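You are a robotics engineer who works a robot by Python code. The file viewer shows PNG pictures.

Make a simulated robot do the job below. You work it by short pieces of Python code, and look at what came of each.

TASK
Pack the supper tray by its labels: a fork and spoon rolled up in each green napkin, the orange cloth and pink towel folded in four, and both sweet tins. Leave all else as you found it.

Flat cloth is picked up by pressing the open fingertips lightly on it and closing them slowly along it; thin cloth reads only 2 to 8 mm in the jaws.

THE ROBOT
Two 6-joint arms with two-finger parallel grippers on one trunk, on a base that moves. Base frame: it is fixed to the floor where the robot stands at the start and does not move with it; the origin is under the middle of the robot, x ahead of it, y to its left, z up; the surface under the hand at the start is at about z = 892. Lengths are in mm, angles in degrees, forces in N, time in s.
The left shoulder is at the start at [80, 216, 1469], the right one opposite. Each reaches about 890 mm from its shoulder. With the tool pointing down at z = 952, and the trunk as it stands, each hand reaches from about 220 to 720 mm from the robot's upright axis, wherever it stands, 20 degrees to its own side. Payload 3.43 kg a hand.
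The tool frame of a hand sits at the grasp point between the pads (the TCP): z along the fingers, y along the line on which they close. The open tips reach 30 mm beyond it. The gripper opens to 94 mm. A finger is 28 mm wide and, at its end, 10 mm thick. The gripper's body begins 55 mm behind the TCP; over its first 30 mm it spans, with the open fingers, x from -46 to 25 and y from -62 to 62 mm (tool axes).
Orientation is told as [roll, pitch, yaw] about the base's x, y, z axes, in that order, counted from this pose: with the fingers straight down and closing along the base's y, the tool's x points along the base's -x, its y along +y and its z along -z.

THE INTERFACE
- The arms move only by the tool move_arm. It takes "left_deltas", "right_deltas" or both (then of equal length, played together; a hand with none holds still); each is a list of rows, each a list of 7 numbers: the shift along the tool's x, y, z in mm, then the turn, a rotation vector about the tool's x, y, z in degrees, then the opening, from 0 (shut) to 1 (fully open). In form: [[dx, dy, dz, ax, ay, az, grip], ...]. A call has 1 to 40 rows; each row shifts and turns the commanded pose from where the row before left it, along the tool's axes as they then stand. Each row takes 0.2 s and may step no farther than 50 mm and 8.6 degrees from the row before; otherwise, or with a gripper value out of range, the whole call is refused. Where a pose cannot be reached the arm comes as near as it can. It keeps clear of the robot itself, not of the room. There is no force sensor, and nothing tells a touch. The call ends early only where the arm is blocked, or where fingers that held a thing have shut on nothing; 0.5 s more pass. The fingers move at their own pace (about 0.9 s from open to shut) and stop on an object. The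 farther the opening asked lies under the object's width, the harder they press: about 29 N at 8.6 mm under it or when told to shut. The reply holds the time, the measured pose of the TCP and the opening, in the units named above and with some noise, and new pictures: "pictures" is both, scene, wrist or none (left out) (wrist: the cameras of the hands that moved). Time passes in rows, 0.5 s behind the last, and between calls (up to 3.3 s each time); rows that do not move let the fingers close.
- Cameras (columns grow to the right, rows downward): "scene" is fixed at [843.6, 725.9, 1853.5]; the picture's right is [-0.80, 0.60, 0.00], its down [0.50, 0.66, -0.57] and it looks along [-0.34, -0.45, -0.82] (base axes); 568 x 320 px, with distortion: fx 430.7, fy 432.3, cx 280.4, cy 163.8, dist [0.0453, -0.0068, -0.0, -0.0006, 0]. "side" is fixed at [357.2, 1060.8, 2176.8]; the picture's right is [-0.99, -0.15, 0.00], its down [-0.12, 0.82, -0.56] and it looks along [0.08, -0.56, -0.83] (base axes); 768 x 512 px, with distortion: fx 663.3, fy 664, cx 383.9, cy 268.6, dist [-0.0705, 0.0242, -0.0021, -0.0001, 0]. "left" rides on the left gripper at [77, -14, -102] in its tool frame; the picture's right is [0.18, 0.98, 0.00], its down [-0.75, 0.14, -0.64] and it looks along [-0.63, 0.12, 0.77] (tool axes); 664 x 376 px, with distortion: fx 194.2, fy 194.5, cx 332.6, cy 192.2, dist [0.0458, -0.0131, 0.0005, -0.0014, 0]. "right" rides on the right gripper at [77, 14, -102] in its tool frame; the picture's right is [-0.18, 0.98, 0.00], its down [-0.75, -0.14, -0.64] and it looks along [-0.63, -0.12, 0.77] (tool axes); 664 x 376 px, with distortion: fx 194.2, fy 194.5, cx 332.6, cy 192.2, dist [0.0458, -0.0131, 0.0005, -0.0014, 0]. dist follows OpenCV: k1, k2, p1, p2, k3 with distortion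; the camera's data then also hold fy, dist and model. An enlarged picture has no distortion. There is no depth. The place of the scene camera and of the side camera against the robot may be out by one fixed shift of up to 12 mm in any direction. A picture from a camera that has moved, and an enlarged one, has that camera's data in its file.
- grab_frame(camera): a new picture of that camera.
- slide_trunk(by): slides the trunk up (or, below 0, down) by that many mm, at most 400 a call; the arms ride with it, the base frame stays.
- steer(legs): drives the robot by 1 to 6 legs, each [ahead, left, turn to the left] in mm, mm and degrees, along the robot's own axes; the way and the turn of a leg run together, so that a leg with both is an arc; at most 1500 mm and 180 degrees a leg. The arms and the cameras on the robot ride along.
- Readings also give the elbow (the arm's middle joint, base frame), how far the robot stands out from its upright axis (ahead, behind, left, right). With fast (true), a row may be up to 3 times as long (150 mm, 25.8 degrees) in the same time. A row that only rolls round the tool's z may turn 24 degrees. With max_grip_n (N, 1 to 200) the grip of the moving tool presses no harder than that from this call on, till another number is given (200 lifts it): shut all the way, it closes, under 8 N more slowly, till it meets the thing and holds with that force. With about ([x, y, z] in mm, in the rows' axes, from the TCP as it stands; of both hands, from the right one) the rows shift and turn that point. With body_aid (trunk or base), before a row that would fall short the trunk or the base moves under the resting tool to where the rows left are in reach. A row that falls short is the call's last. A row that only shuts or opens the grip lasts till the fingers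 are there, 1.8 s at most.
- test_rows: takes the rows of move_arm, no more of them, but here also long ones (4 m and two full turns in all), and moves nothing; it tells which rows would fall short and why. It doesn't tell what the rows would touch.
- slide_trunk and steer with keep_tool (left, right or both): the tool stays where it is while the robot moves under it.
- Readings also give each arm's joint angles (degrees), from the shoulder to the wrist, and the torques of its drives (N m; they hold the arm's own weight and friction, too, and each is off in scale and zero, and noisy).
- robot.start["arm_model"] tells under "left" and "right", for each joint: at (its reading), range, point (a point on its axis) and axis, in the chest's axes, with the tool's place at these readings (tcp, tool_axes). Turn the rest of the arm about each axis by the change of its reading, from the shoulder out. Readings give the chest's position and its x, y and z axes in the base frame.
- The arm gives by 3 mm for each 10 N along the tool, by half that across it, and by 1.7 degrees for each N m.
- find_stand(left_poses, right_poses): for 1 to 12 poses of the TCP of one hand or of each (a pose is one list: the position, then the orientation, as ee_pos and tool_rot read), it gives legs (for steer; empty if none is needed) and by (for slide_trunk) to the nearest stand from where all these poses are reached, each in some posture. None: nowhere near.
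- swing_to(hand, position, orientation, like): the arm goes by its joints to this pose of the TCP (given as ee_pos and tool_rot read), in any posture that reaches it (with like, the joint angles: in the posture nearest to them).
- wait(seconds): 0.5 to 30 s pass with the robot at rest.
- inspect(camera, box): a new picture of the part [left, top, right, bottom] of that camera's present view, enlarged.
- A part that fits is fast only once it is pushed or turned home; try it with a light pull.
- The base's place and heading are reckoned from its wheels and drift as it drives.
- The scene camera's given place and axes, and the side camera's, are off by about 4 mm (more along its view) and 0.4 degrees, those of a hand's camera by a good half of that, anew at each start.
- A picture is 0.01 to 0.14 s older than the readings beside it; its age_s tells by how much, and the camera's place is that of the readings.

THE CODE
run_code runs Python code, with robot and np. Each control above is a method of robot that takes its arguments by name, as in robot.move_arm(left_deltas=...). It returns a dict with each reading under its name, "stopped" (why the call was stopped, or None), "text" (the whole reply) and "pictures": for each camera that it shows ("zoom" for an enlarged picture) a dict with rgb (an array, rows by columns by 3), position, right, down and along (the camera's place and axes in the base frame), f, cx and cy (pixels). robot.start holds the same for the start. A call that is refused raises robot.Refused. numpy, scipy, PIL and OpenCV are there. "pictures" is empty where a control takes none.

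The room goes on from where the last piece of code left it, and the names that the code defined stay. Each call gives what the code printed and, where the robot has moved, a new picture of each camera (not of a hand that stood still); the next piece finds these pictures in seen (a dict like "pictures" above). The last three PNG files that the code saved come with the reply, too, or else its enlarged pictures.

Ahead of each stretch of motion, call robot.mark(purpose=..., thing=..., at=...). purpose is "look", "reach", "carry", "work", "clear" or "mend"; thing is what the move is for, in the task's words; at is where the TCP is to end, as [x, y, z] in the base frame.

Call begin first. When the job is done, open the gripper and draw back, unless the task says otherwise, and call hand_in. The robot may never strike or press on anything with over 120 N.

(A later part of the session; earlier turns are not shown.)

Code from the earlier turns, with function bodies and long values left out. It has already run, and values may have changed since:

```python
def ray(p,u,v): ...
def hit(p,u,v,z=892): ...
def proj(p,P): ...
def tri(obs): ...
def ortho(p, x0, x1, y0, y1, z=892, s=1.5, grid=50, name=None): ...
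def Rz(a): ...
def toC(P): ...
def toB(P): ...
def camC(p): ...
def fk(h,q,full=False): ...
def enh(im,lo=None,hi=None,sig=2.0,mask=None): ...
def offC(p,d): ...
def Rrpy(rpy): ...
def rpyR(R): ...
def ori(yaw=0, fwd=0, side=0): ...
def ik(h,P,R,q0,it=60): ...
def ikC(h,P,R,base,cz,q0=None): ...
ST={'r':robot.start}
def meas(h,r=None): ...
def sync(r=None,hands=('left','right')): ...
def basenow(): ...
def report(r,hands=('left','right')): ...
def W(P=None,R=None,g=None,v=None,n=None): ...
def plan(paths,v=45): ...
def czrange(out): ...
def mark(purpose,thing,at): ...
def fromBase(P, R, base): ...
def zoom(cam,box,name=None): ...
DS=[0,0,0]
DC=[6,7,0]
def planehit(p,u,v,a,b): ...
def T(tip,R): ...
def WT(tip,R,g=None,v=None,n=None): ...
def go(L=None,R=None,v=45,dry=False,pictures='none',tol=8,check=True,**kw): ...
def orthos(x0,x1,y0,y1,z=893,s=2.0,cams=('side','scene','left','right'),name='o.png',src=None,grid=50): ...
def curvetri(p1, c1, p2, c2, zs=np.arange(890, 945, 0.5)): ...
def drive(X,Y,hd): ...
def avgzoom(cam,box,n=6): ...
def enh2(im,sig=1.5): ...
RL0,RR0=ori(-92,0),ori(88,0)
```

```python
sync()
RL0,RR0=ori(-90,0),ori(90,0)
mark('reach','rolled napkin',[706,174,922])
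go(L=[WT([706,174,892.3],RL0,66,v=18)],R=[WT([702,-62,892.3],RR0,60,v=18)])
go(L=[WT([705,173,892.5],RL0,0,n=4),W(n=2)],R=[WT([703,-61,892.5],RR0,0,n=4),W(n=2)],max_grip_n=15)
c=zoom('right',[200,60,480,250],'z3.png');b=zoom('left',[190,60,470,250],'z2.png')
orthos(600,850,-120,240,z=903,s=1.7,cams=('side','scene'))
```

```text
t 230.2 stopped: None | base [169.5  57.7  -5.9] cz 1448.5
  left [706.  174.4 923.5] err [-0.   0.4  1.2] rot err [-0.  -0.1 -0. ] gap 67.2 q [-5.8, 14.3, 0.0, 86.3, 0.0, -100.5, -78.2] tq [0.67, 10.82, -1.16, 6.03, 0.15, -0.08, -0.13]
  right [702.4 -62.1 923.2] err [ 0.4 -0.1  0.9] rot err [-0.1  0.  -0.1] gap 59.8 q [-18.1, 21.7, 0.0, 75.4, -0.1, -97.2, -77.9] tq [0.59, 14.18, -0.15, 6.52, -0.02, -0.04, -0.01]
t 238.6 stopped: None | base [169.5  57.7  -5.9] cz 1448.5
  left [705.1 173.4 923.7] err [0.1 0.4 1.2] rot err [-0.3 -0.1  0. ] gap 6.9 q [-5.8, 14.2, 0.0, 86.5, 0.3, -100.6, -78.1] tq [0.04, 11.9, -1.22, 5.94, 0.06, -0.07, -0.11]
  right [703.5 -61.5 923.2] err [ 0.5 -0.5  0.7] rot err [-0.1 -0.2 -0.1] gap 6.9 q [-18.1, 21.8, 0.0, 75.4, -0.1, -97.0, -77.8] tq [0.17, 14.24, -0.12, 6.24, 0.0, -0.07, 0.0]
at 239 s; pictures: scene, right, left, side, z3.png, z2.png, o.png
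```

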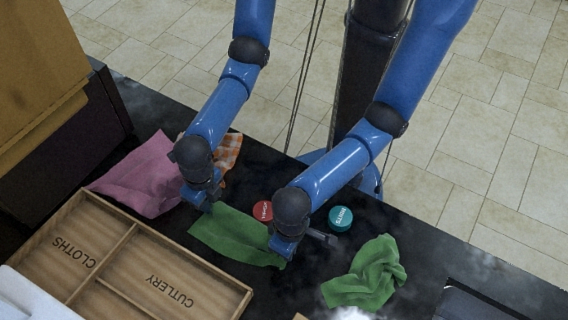

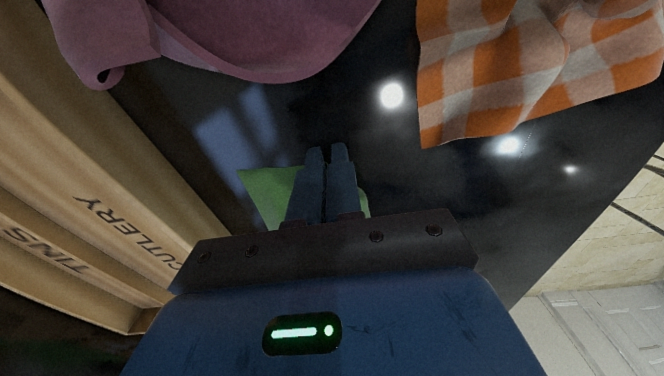

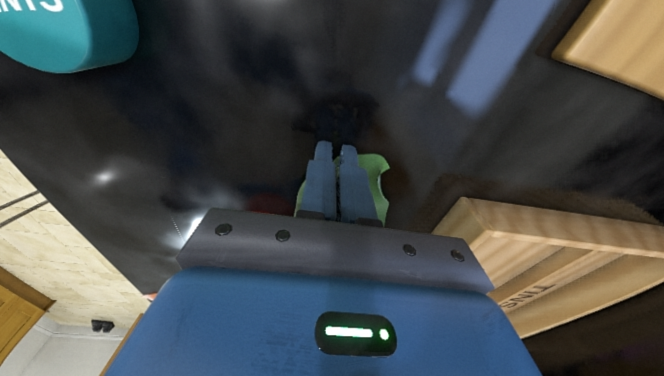

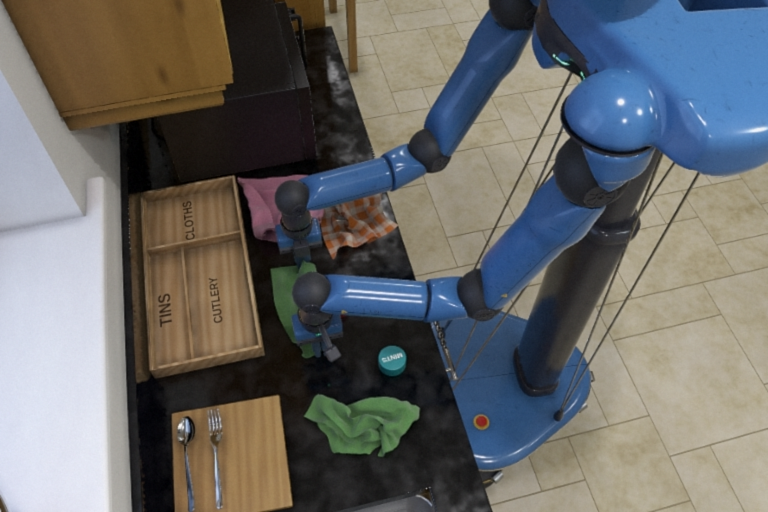

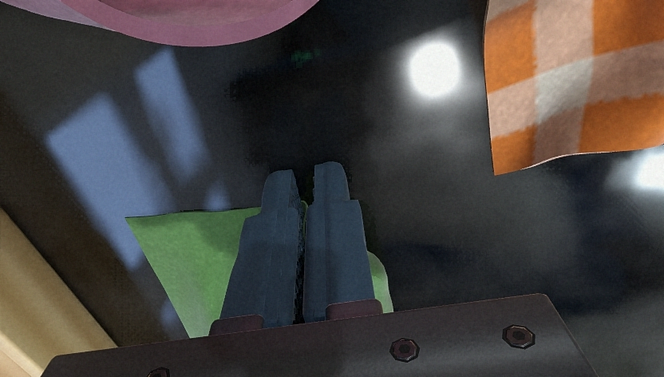

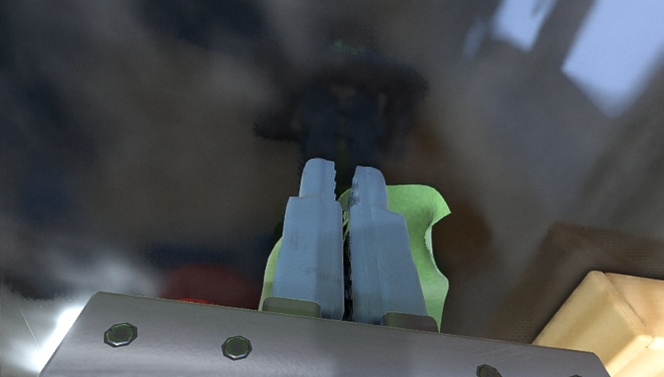

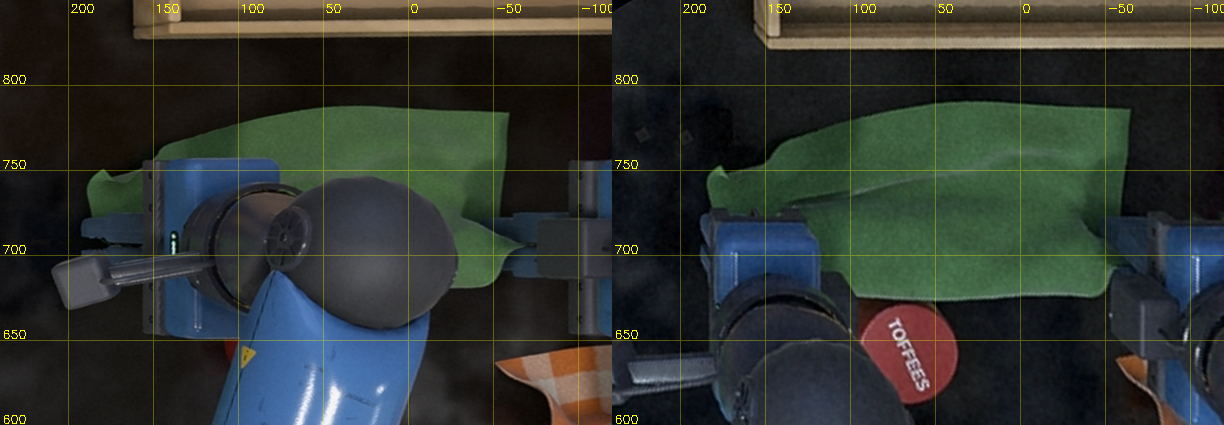

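```python
mark('carry','rolled napkin',[930,110,938])
go(L=[WT([708,171,908],ori(-90,3)),WT([722,168,935],ori(-90,9))],R=[WT([706,-59,908],ori(90,3)),WT([721,-58,935],ori(90,9))],v=10)
c=zoom('right',[200,60,480,250],'z3.png');b=zoom('left',[190,60,470,250],'z2.png');a=zoom('scene',[175,170,315,290],'z1.png')
```

```text
t 240.0 stopped: None | base [169.5  57.7  -5.9] cz 1448.4
  left [717.2 167.9 965.6] err [-0.1 -0.1  1. ] rot err [0.1 0.  0.1] gap 6.7 q [-7.2, 12.2, 0.0, 96.4, -2.2, -99.8, -77.2] tq [-0.09, 11.48, -1.39, 6.07, 0.0, 0.22, -0.1]
  right [716.3 -58.5 965.2] err [-0.1 -0.5  0.6] rot err [-0.1  0.1 -0.2] gap 6.7 q [-19.0, 19.3, 0.0, 86.2, -2.1, -96.8, -77.3] tq [0.26, 15.58, -0.04, 7.07, -0.06, 0.06, 0.01]
at 241 s; pictures: scene, right, left, side, z3.png, z2.png, z1.png
```

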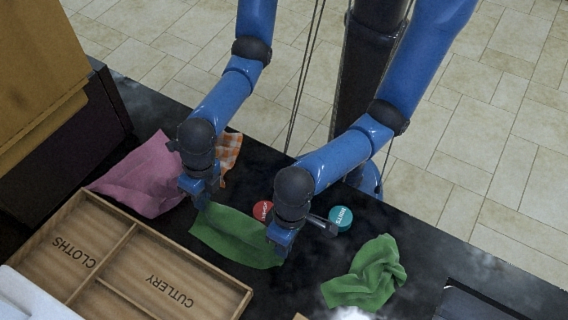

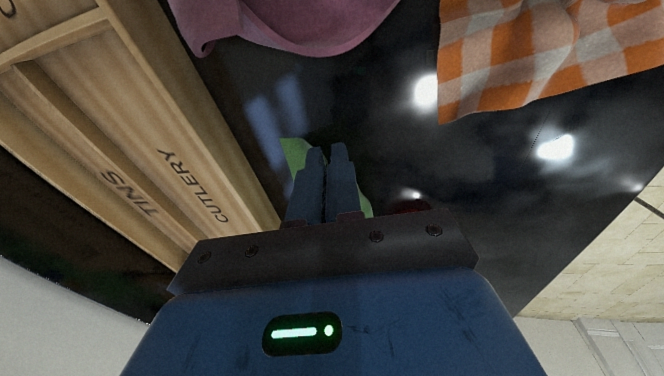

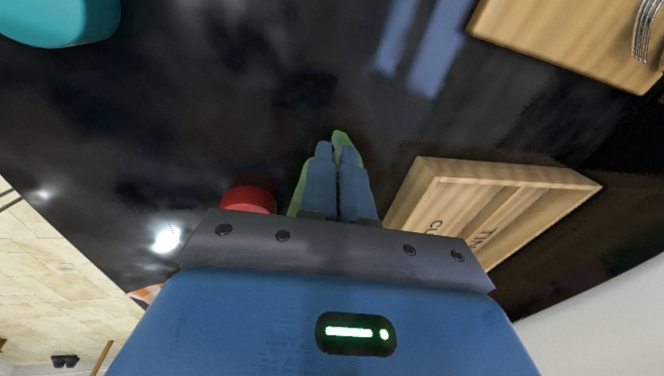

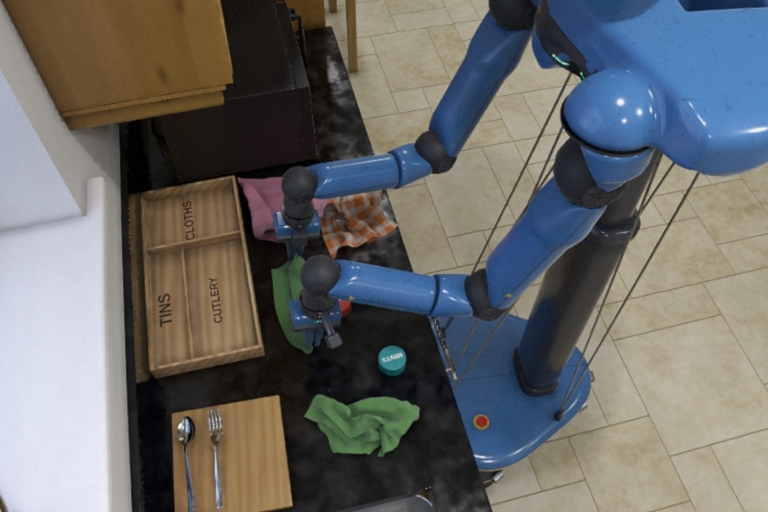

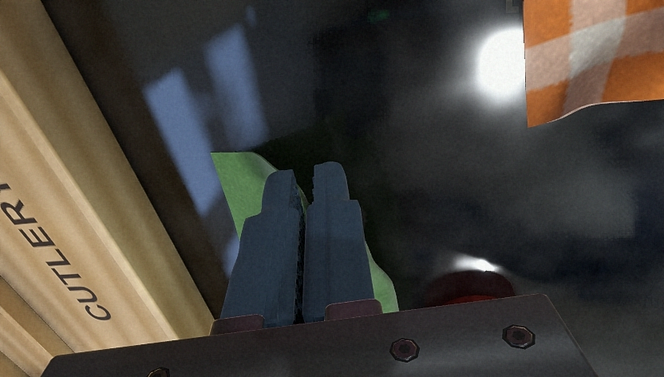

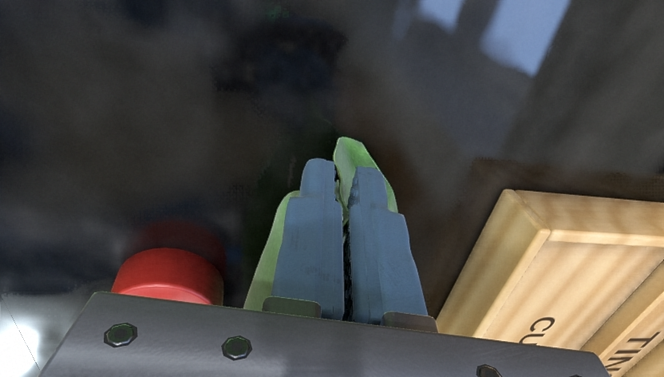

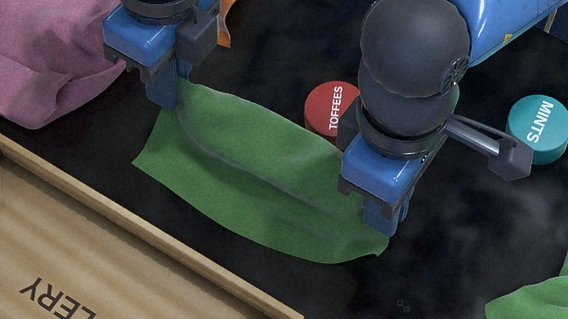

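```python
go(L=[WT([738,150,970],ori(-90,14)),WT([765,107,985],ori(-90,20))],R=[WT([737,-76,970],ori(90,14)),WT([765,-119,985],ori(90,20))],v=20)
r=robot.slide_trunk(by=-85,keep_tool='both');report(r);sync(r)
c=zoom('right',[200,40,480,230],'z3.png');b=zoom('left',[190,40,470,230],'z2.png');a=zoom('scene',[140,140,300,275],'z1.png')
```

```text
t 245.9 stopped: None | base [169.5  57.7  -5.9] cz 1448.4
  left [ 754.6  107.4 1013.6] err [-0.1  0.4  0.4] rot err [0.1 0.1 0.2] gap 6.7 q [-15.0, 16.4, 0.0, 97.6, -7.2, -95.3, -70.7] tq [0.39, 12.33, -1.28, 7.04, 0.03, 0.47, -0.11]
  right [ 754.9 -119.4 1013.7] err [ 0.2 -0.4  0.5] rot err [ 0.   0.1 -0.2] gap 6.7 q [-11.5, 19.2, 0.0, 93.5, -1.9, -92.9, -84.8] tq [-0.09, 14.96, 0.05, 7.73, -0.14, 0.4, 0.05]
t 247.8 stopped: None | base [169.5  57.7  -5.9] cz 1365.4
  left [ 755.2  107.5 1014.2] err [0.4 0.5 1. ] rot err [0.  0.  0.1] gap 6.7 q [-14.9, 21.8, 0.0, 105.8, -7.5, -108.7, -72.5] tq [-0.17, 13.2, -0.89, 5.48, -0.01, 0.43, -0.03]
  right [ 755.2 -119.6 1014.3] err [ 0.4 -0.6  1.1] rot err [ 0.   0.1 -0.2] gap 6.7 q [-11.5, 24.3, 0.0, 101.7, -2.0, -106.2, -85.2] tq [0.41, 15.53, -0.16, 6.6, -0.04, 0.44, 0.04]
at 248 s; pictures: scene, right, left, side, z3.png, z2.png, z1.png
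```

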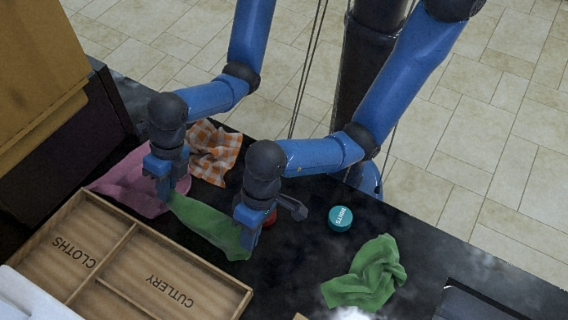

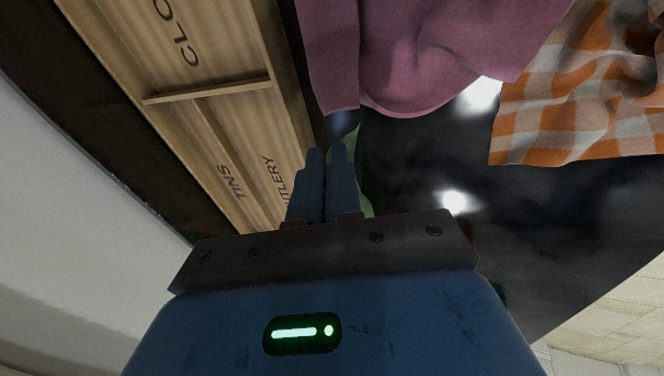

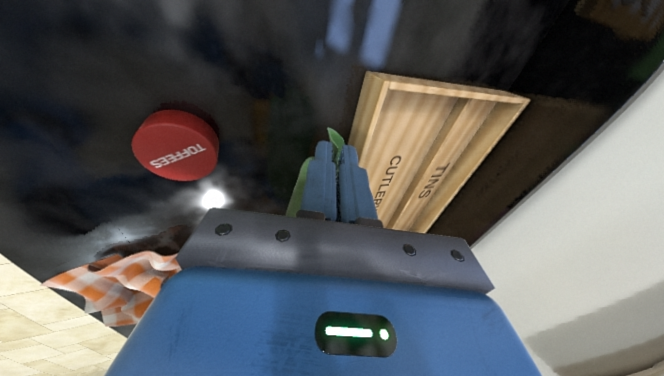

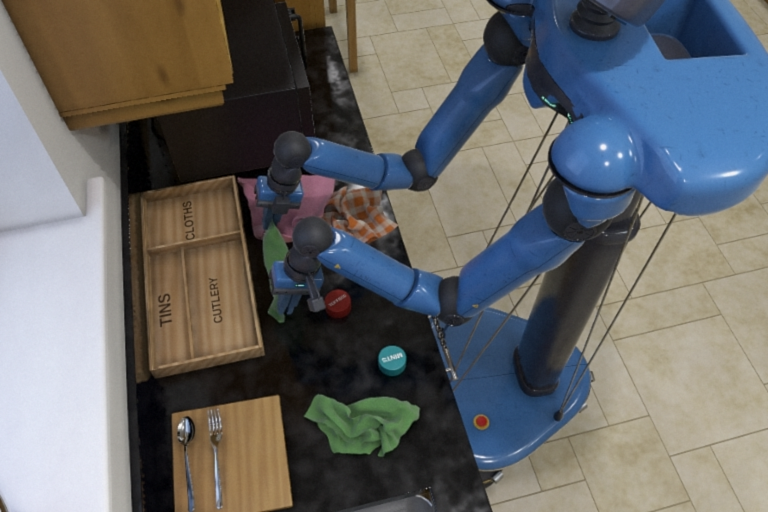

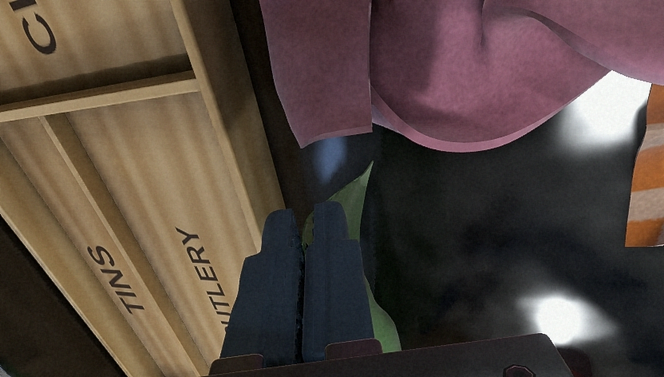

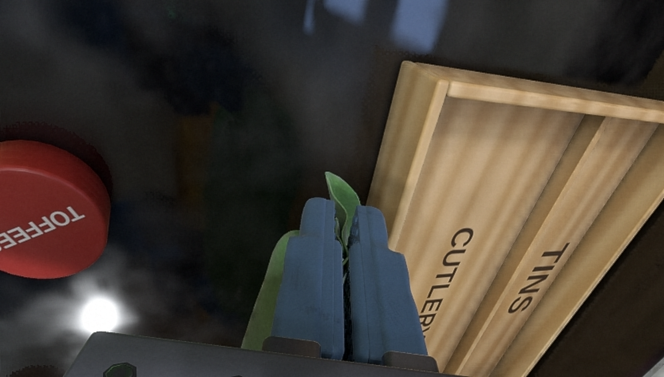

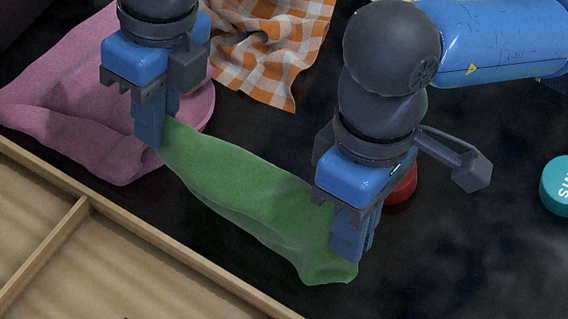

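```python
go(L=[WT([845,107,975],ori(-90,22)),WT([892,107,950],ori(-90,23)),WT([924,108,925],ori(-90,24)),WT([942,109,912],ori(-90,24))],
   R=[WT([845,-119,975],ori(90,22)),WT([892,-119,950],ori(90,23)),WT([924,-120,925],ori(90,24)),WT([942,-121,912],ori(90,24))],v=16)
c=zoom('right',[200,40,480,230],'z3.png');b=zoom('left',[190,40,470,230],'z2.png');a=zoom('scene',[80,205,260,320],'z1.png')
```

```text
t 255.3 stopped: None | base [169.5  57.7  -5.9] cz 1365.4
  left [929.6 108.5 939.1] err [-0.2 -0.5 -0.3] rot err [-0.2  0.2 -0.2] gap 6.7 q [-9.1, 43.6, 0.0, 52.7, -6.1, -73.3, -74.4] tq [0.29, 19.33, -1.15, 7.11, -0.05, 0.39, -0.12]
  right [ 929.2 -121.3  939.1] err [-0.6 -0.3 -0.3] rot err [-0.  -0.  -0.2] gap 6.7 q [-10.0, 50.7, 0.0, 39.0, -1.8, -65.8, -85.5] tq [0.15, 22.7, -0.16, 7.77, -0.07, 0.39, 0.02]
at 256 s; pictures: scene, right, left, side, z3.png, z2.png, z1.png
```

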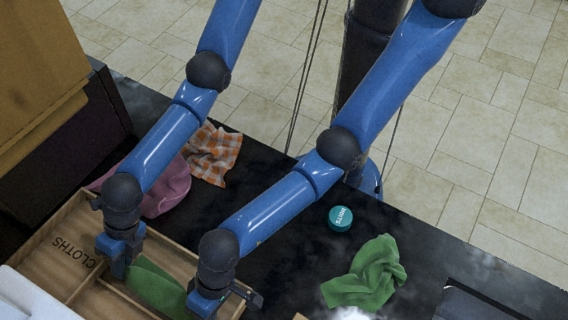

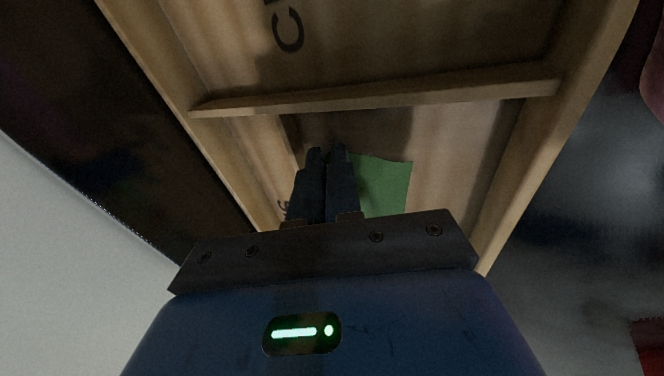

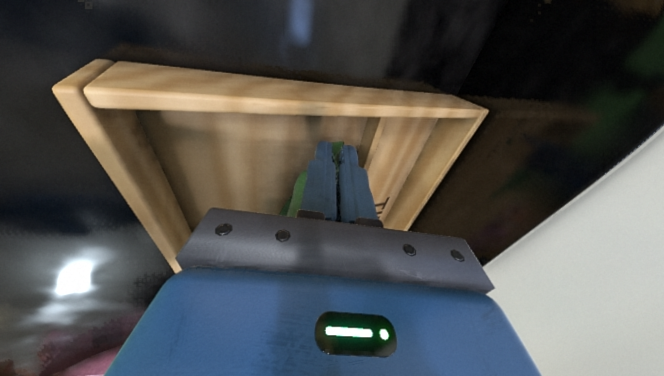

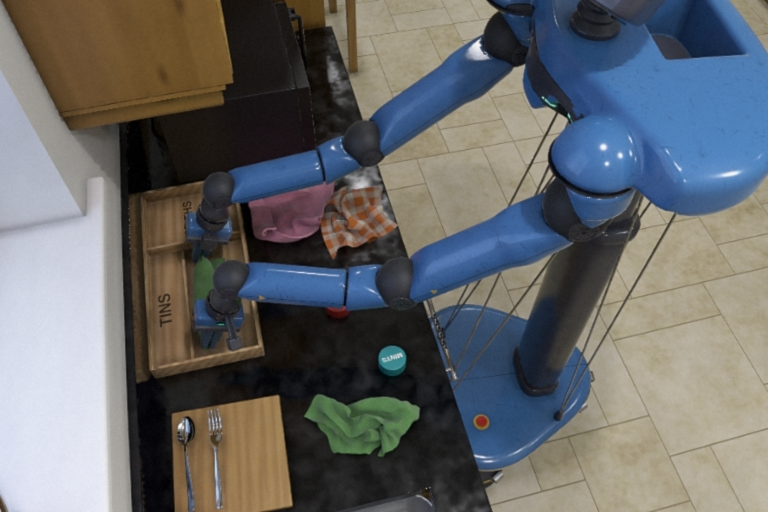

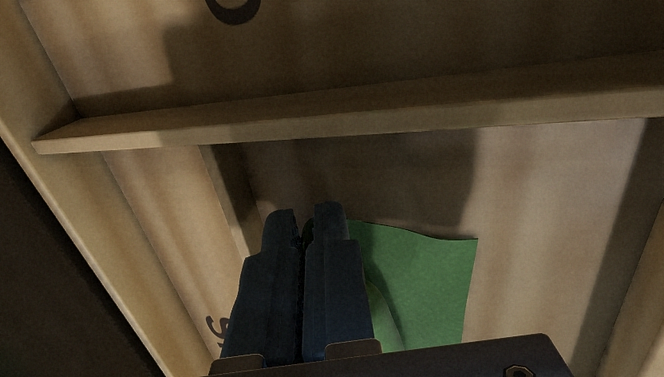

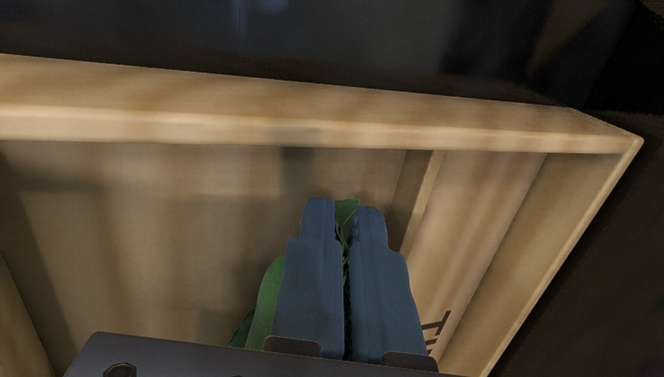

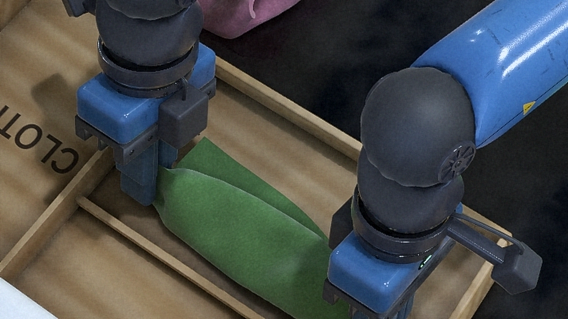

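```python
C_=camC(c);A=offC(a,DC)
print('tail corner',tri([(C_,478,239),(A,206,137)]))
for uv in [(206,137),(250,170),(290,197),(322,230)]: print('tail',hit(A,*uv,899))
for uv in [(185,169),(240,190),(290,218),(322,238)]: print('near',hit(A,*uv,912))
for uv in [(165,227),(200,256),(250,290),(285,316)]: print('far',hit(A,*uv,910))
print('divider',tri([(A,80,203),(C_,205,143)]))
```

```text
tail corner (array([ 883.7, -117.4,  899.6]), [0.5, 0.5])
tail [ 884.  -117.8  899. ]
tail [887.4 -67.2 899. ]
tail [888.4 -24.2 899. ]
tail [896.6  15.2 899. ]
near [ 916.4 -107.4  912. ]
near [907.  -57.3 912. ]
near [904.3  -8.  912. ]
near [903.9  23.9 912. ]
far [960.9 -89.4 910. ]
far [964.2 -50.  910. ]
far [964.4   0.8 910. ]
far [965.8  36.4 910. ]
divider (array([ 980.6, -159.9,  910.8]), [1.3, 1.3])
at 256 s; pictures: none, as the robot has not moved
```

```python
go(L=[WT([955,109,912],ori(-90,24),n=2),WT([951,109,924],ori(-90,28),n=1),WT([938,110,921],ori(-90,33),n=2),WT([936,111,911],ori(-90,33),n=1)],
   R=[WT([955,-121,912],ori(90,24),n=2),WT([951,-121,924],ori(90,28),n=1),WT([936,-122,921],ori(90,33),n=2),WT([934,-123,911],ori(90,33),n=1)])
mark('clear','rolled napkin',[860,110,1000])
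go(L=[W(g=26)],R=[W(g=26)])
mark('reach','sweet tins',[570,237,985])
go(L=[WT([922,116,942],ori(-90,30),30,v=20),WT([820,160,985],ori(-60,26),60),WT([700,235,975],ori(-20,24),80)],
   R=[WT([920,-128,942],ori(90,30),30,v=20),WT([810,-90,985],ori(60,26),60),WT([690,10,975],ori(20,24),80)])
a=zoom('scene',[80,205,260,320],'z1.png');b=zoom('side',[150,230,290,380],'z2.png')
orthos(810,1080,-200,180,z=905,s=1.7,cams=('side','scene'))
```

```text
t 261.0 stopped: None | base [169.5  57.7  -5.9] cz 1365.5
  left [919.7 110.3 936.5] err [ 0.  -0.7  0.3] rot err [-0.  -0.3 -0.2] gap 6.7 q [-10.1, 35.1, 0.0, 64.8, -9.4, -67.8, -73.0] tq [0.22, 16.91, -1.29, 6.51, -0.03, 0.4, -0.11]
  right [ 917.2 -123.6  935.2] err [-0.5 -0.6 -1. ] rot err [-0.1  0.1 -0.2] gap 6.7 q [-10.1, 40.1, 0.0, 55.7, -2.7, -63.0, -85.3] tq [-0.09, 20.71, -0.2, 7.68, -0.03, 0.5, 0.01]
t 261.9 stopped: None | base [169.5  57.7  -5.9] cz 1365.4
  left [918.5 110.  936. ] err [-1.2 -1.  -0.2] rot err [-0.  -0.3 -0.2] gap 25.8 q [-10.1, 35.0, 0.0, 64.8, -9.4, -67.9, -72.9] tq [0.37, 17.71, -0.8, 6.59, -0.08, 0.57, -0.09]
  right [ 917.1 -122.7  936.8] err [-0.5  0.3  0.6] rot err [-0.1  0.  -0.2] gap 25.3 q [-10.1, 40.1, 0.0, 55.9, -2.7, -63.1, -85.2] tq [-0.15, 18.61, -0.07, 6.68, -0.05, 0.15, 0.01]
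t 264.7 stopped: None | base [169.4  57.8  -5.9] cz 1365.4
  left [ 688.7  234.4 1002. ] err [ 0.9 -0.6 -0.4] rot err [-0.   0.1  0. ] gap 80.0 q [0.8, 5.6, 0.0, 125.7, -2.2, -107.3, -15.9] tq [-0.07, 9.11, -1.12, 5.21, -0.02, 0.34, -0.15]
  right [ 677.6    9.9 1000.7] err [-0.2 -0.1 -1.7] rot err [-0.2 -0.2 -0.1] gap 79.5 q [-31.5, 15.3, 0.0, 111.9, -10.7, -104.9, 0.6] tq [0.62, 13.65, 0.11, 6.32, -0.11, 0.3, -0.05]
at 265 s; pictures: scene, right, left, side, z1.png, z2.png, o.png
```

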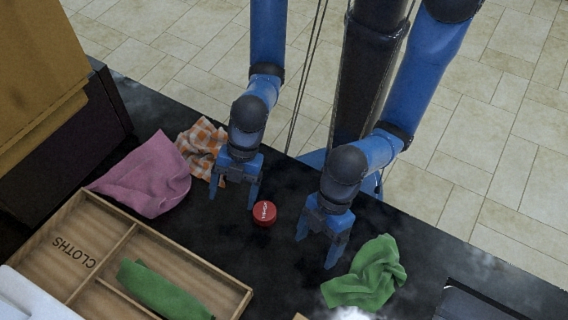

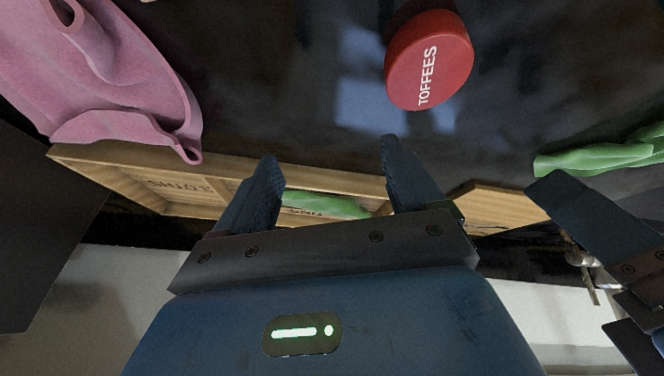

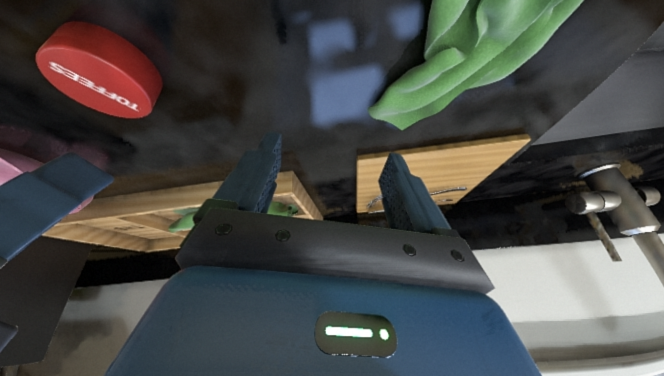

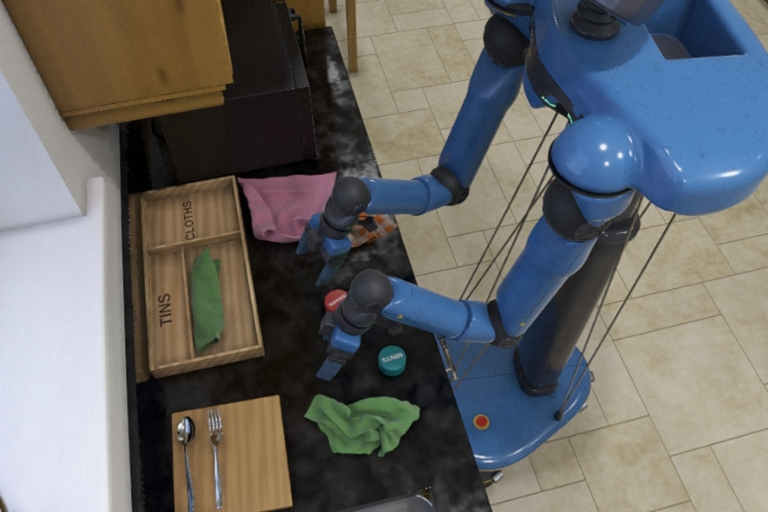

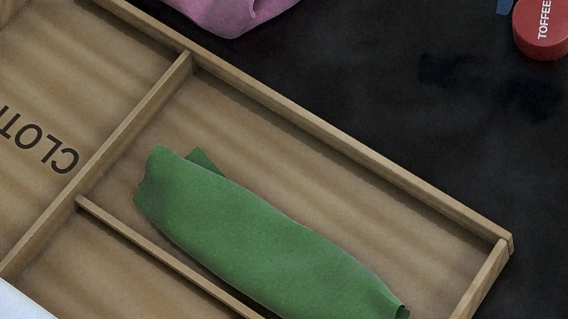

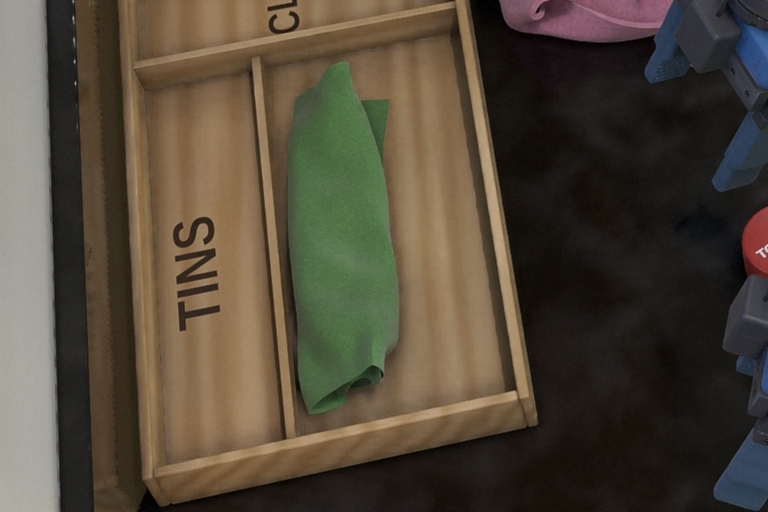

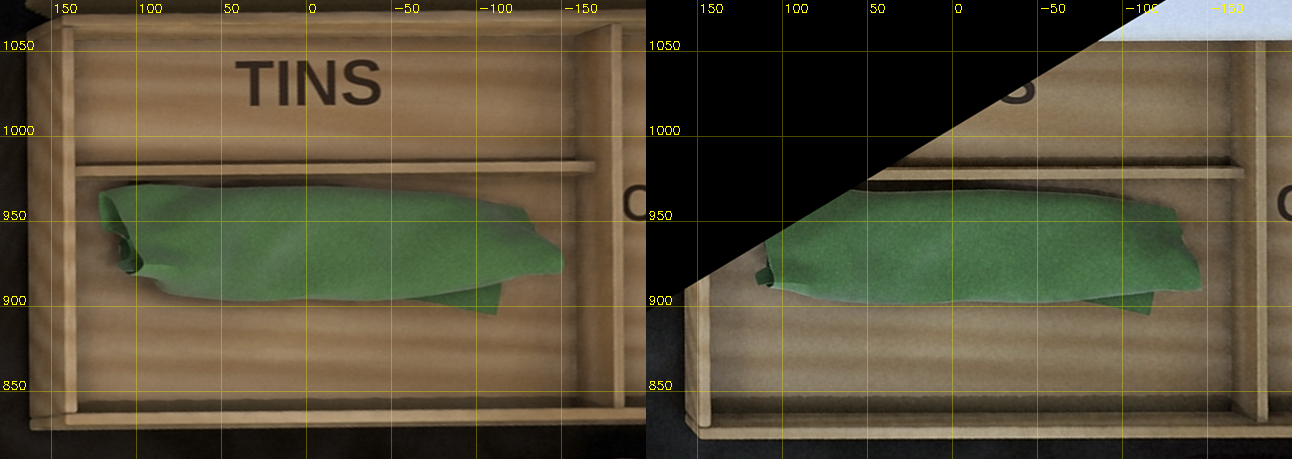

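```python
c=zoom('right',[360,0,500,120],'z1.png');b=zoom('side',[315,280,415,385],'z2.png');d=zoom('scene',[240,190,365,240],'z3.png')
```

```text
at 265 s; pictures: z1.png, z2.png, z3.png
```

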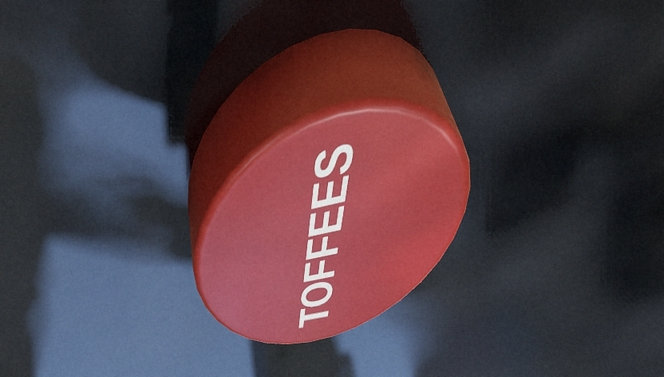

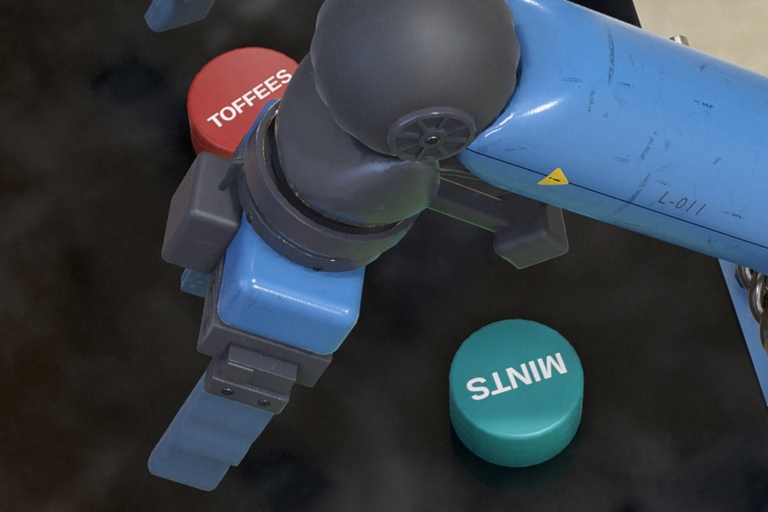

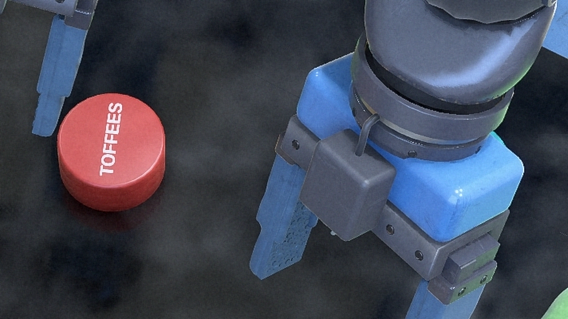

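```python
def circ(P):
    P=np.array(P)[:,:2];s=np.linalg.lstsq(np.c_[2*P,np.ones(len(P))],(P**2).sum(1),rcond=None)[0];return s[:2],np.sqrt(s[2]+s[:2]@s[:2])
C_,B,D=camC(c),offC(b,DS),offC(d,DC)
print('B bottom',circ([hit(C_,*uv) for uv in [(192,170),(215,113),(265,64),(320,35),(370,29),(410,43)]]))
for z in (916,919,922): print('B top',z,circ([hit(C_,*uv,z) for uv in [(196,270),(225,325),(280,344),(350,328),(420,283),(462,218),(468,170)]]))
print('B side',hit(B,251,100,919),'scene',hit(D,111,140,919))
print('A top',circ([hit(B,*uv,919) for uv in [(450,378),(470,336),(517,320),(565,337),(583,378)]]),'bottom',circ([hit(B,*uv) for uv in [(460,440),(485,460),(520,467),(555,455),(575,435)]]))
Rt=ori(0,35)
b0,_=basenow()
for h,P in [('left',[570,237,903]),('right',[653,71,903]),('left',[1025,80,910]),('right',[1025,-90,910]),('left',[800,150,985]),('right',[800,-20,985])]:
    ok=[cz for cz in range(1109,1510,10) if ikC(h,T(P,Rt),Rt,b0,cz)[1]<1];print(h,P,(min(ok),max(ok)) if ok else None)
go(L=[WT([545,237,950],Rt,80),WT([570,237,903],Rt,80,v=20)],R=[WT([625,68,950],Rt,80),WT([653,71,903],Rt,80,v=20)],dry=True)
```

```text
B bottom (array([648.6,  68.8]), np.float64(28.765518028741752))
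B top 916 (array([650.5,  70.4]), np.float64(28.84849344124203))
B top 919 (array([648.7,  68.8]), np.float64(28.25974867713776))
B top 922 (array([647. ,  67.3]), np.float64(27.671003913022055))
B side [649.4  72.8 919. ] scene [649.6  72.  919. ]
A top (array([564.8, 238.5]), np.float64(28.88055960580503)) bottom (array([564.9, 237.8]), np.float64(29.61176073787725))
left [570, 237, 903] (1309, 1509)
right [653, 71, 903] (1179, 1509)
left [1025, 80, 910] (1109, 1319)
right [1025, -90, 910] (1109, 1249)
left [800, 150, 985] (1219, 1509)
right [800, -20, 985] (1179, 1509)
rows 9 cz now 1365.4 {'left': [(0, 1329, 1509), (3, 1349, 1509), (6, 1369, 1509), (9, 1309, 1509)], 'right': [(0, 1309, 1509), (3, 1289, 1509), (6, 1249, 1509), (9, 1189, 1509)]}
left hand would fall short: row 4, 5 (row 4: joint 3 at its end (1 is at the shoulder); short by 9.0 mm and 1.0 degrees; another posture of the arm reaches the last pose; with body_aid the robot looks for a place from which the rows are in reach)
at 265 s; pictures: scene, side
```

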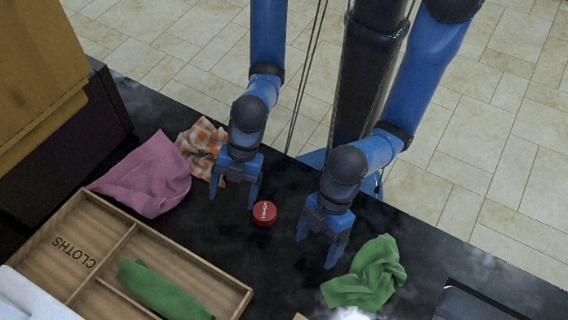

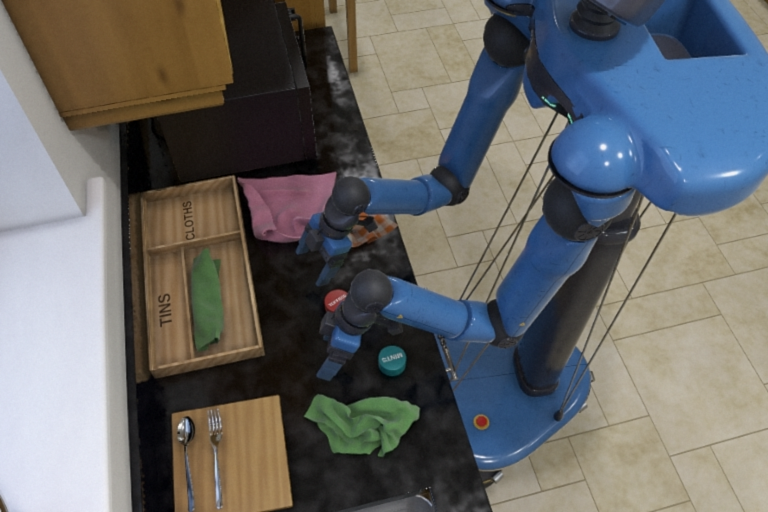

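```python
import inspect as _i
orthos(430,1100,-400,520,900,1.3,cams=('side','scene'))
```

```text
at 265 s; pictures: none, as the robot has not moved
```

View /workdir/runs/start0/o.png

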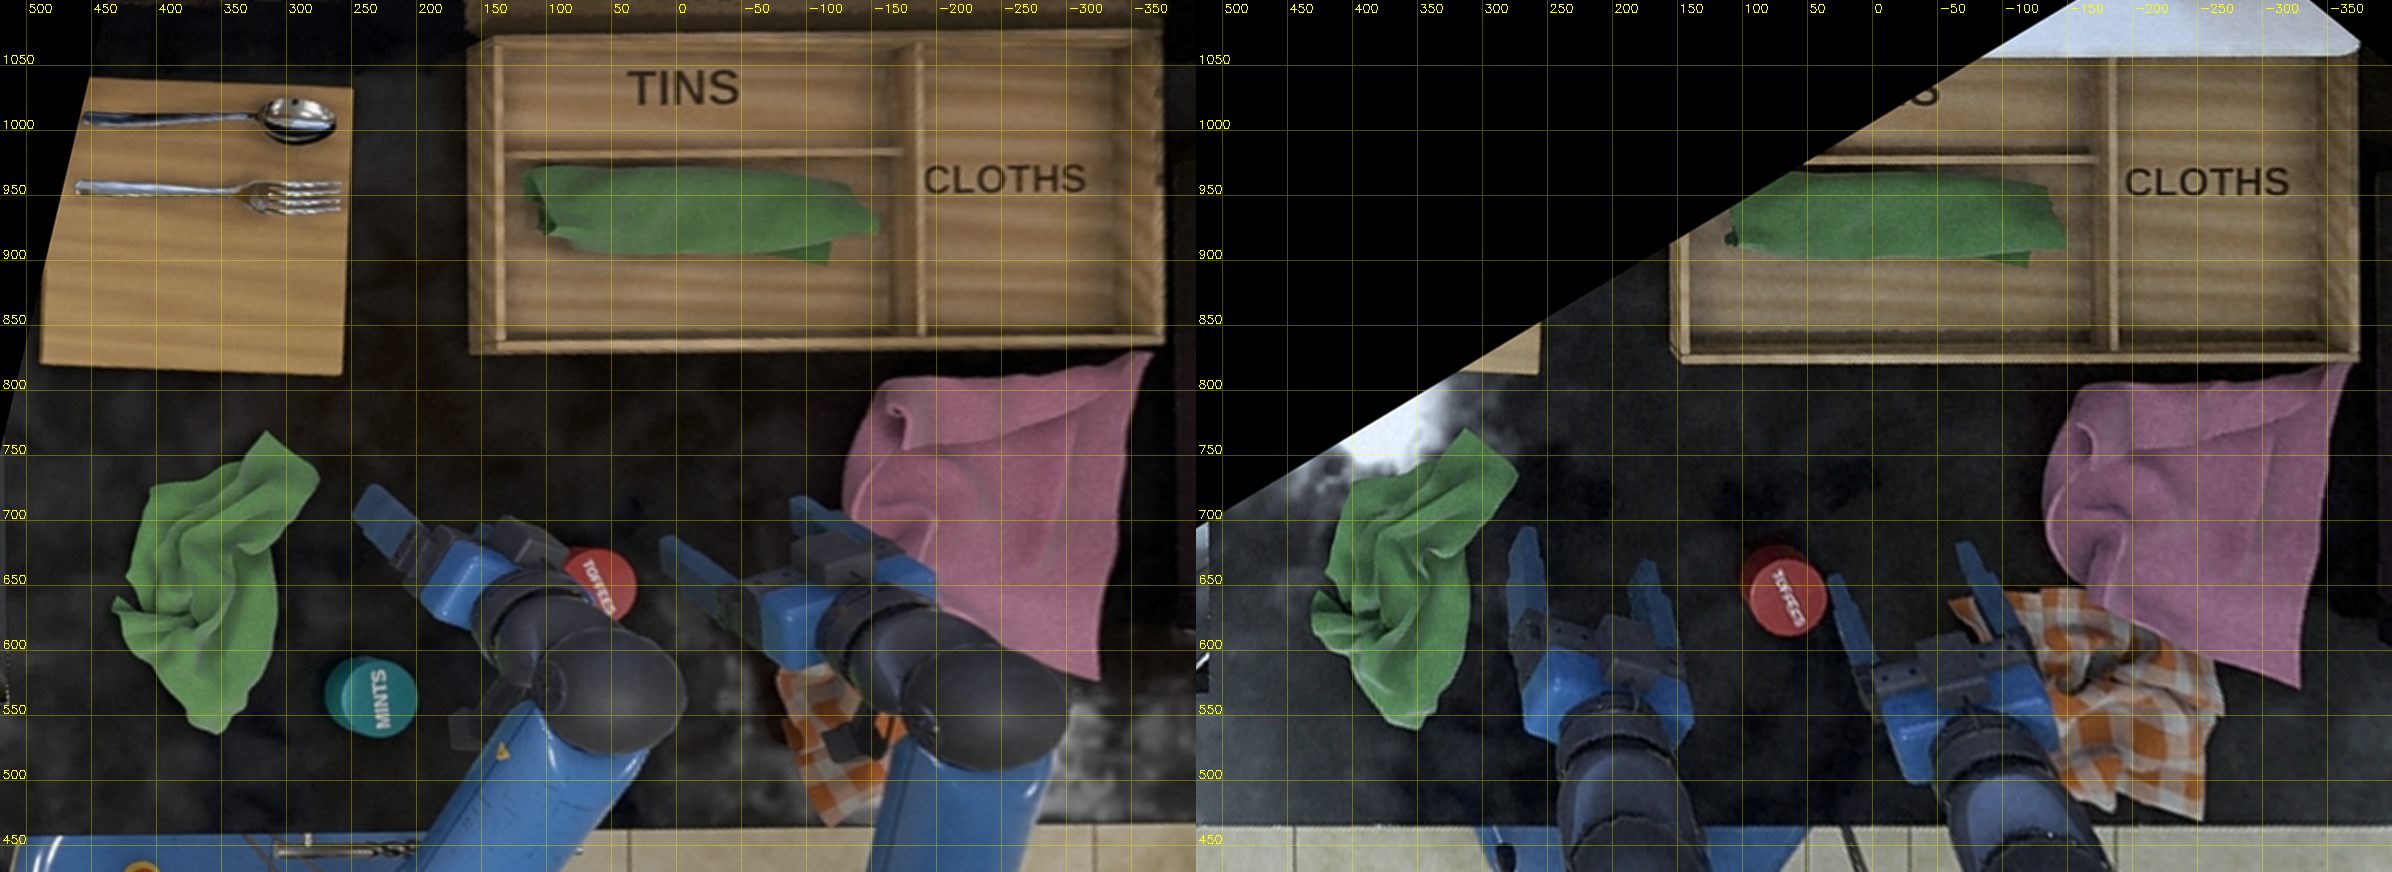

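```python
orthos(500,720,0,300,919,3,cams=('side','scene','left','right'),grid=20)
b,cz=basenow();print(b,cz)
for tilt in (20,25,30,35):
    Rt=ori(0,tilt)
    for h,tip in (('left',(570,238,903)),('left',(565,238,950)),('right',(654,70,903)),('right',(650,70,950)),('left',(1025,80,910)),('right',(1025,-90,910))):
        ok=[c for c in range(1160,1480,10) if np.max(np.abs(ikC(h,T(tip,Rt),Rt,b,c)[1]))<1.0]
        print(tilt,h,tip,(min(ok),max(ok)) if ok else None)
```

```text
(np.float64(169.36966533800472), np.float64(57.75877823579964), -5.899999999999999) 1365.4
20 left (570, 238, 903) (1290, 1470)
20 left (565, 238, 950) (1340, 1470)
20 right (654, 70, 903) (1270, 1470)
20 right (650, 70, 950) (1320, 1470)
20 left (1025, 80, 910) None
20 right (1025, -90, 910) None
25 left (570, 238, 903) (1300, 1470)
25 left (565, 238, 950) (1350, 1470)
25 right (654, 70, 903) (1240, 1470)
25 right (650, 70, 950) (1290, 1470)
25 left (1025, 80, 910) (1160, 1190)
25 right (1025, -90, 910) None
30 left (570, 238, 903) (1300, 1470)
30 left (565, 238, 950) (1360, 1470)
30 right (654, 70, 903) (1210, 1470)
30 right (650, 70, 950) (1260, 1470)
30 left (1025, 80, 910) (1160, 1280)
30 right (1025, -90, 910) None
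35 left (570, 238, 903) (1310, 1470)
35 left (565, 238, 950) (1360, 1470)
35 right (654, 70, 903) (1180, 1470)
35 right (650, 70, 950) (1230, 1470)
35 left (1025, 80, 910) (1160, 1320)
35 right (1025, -90, 910) (1160, 1250)
at 265 s; pictures: o.png
```

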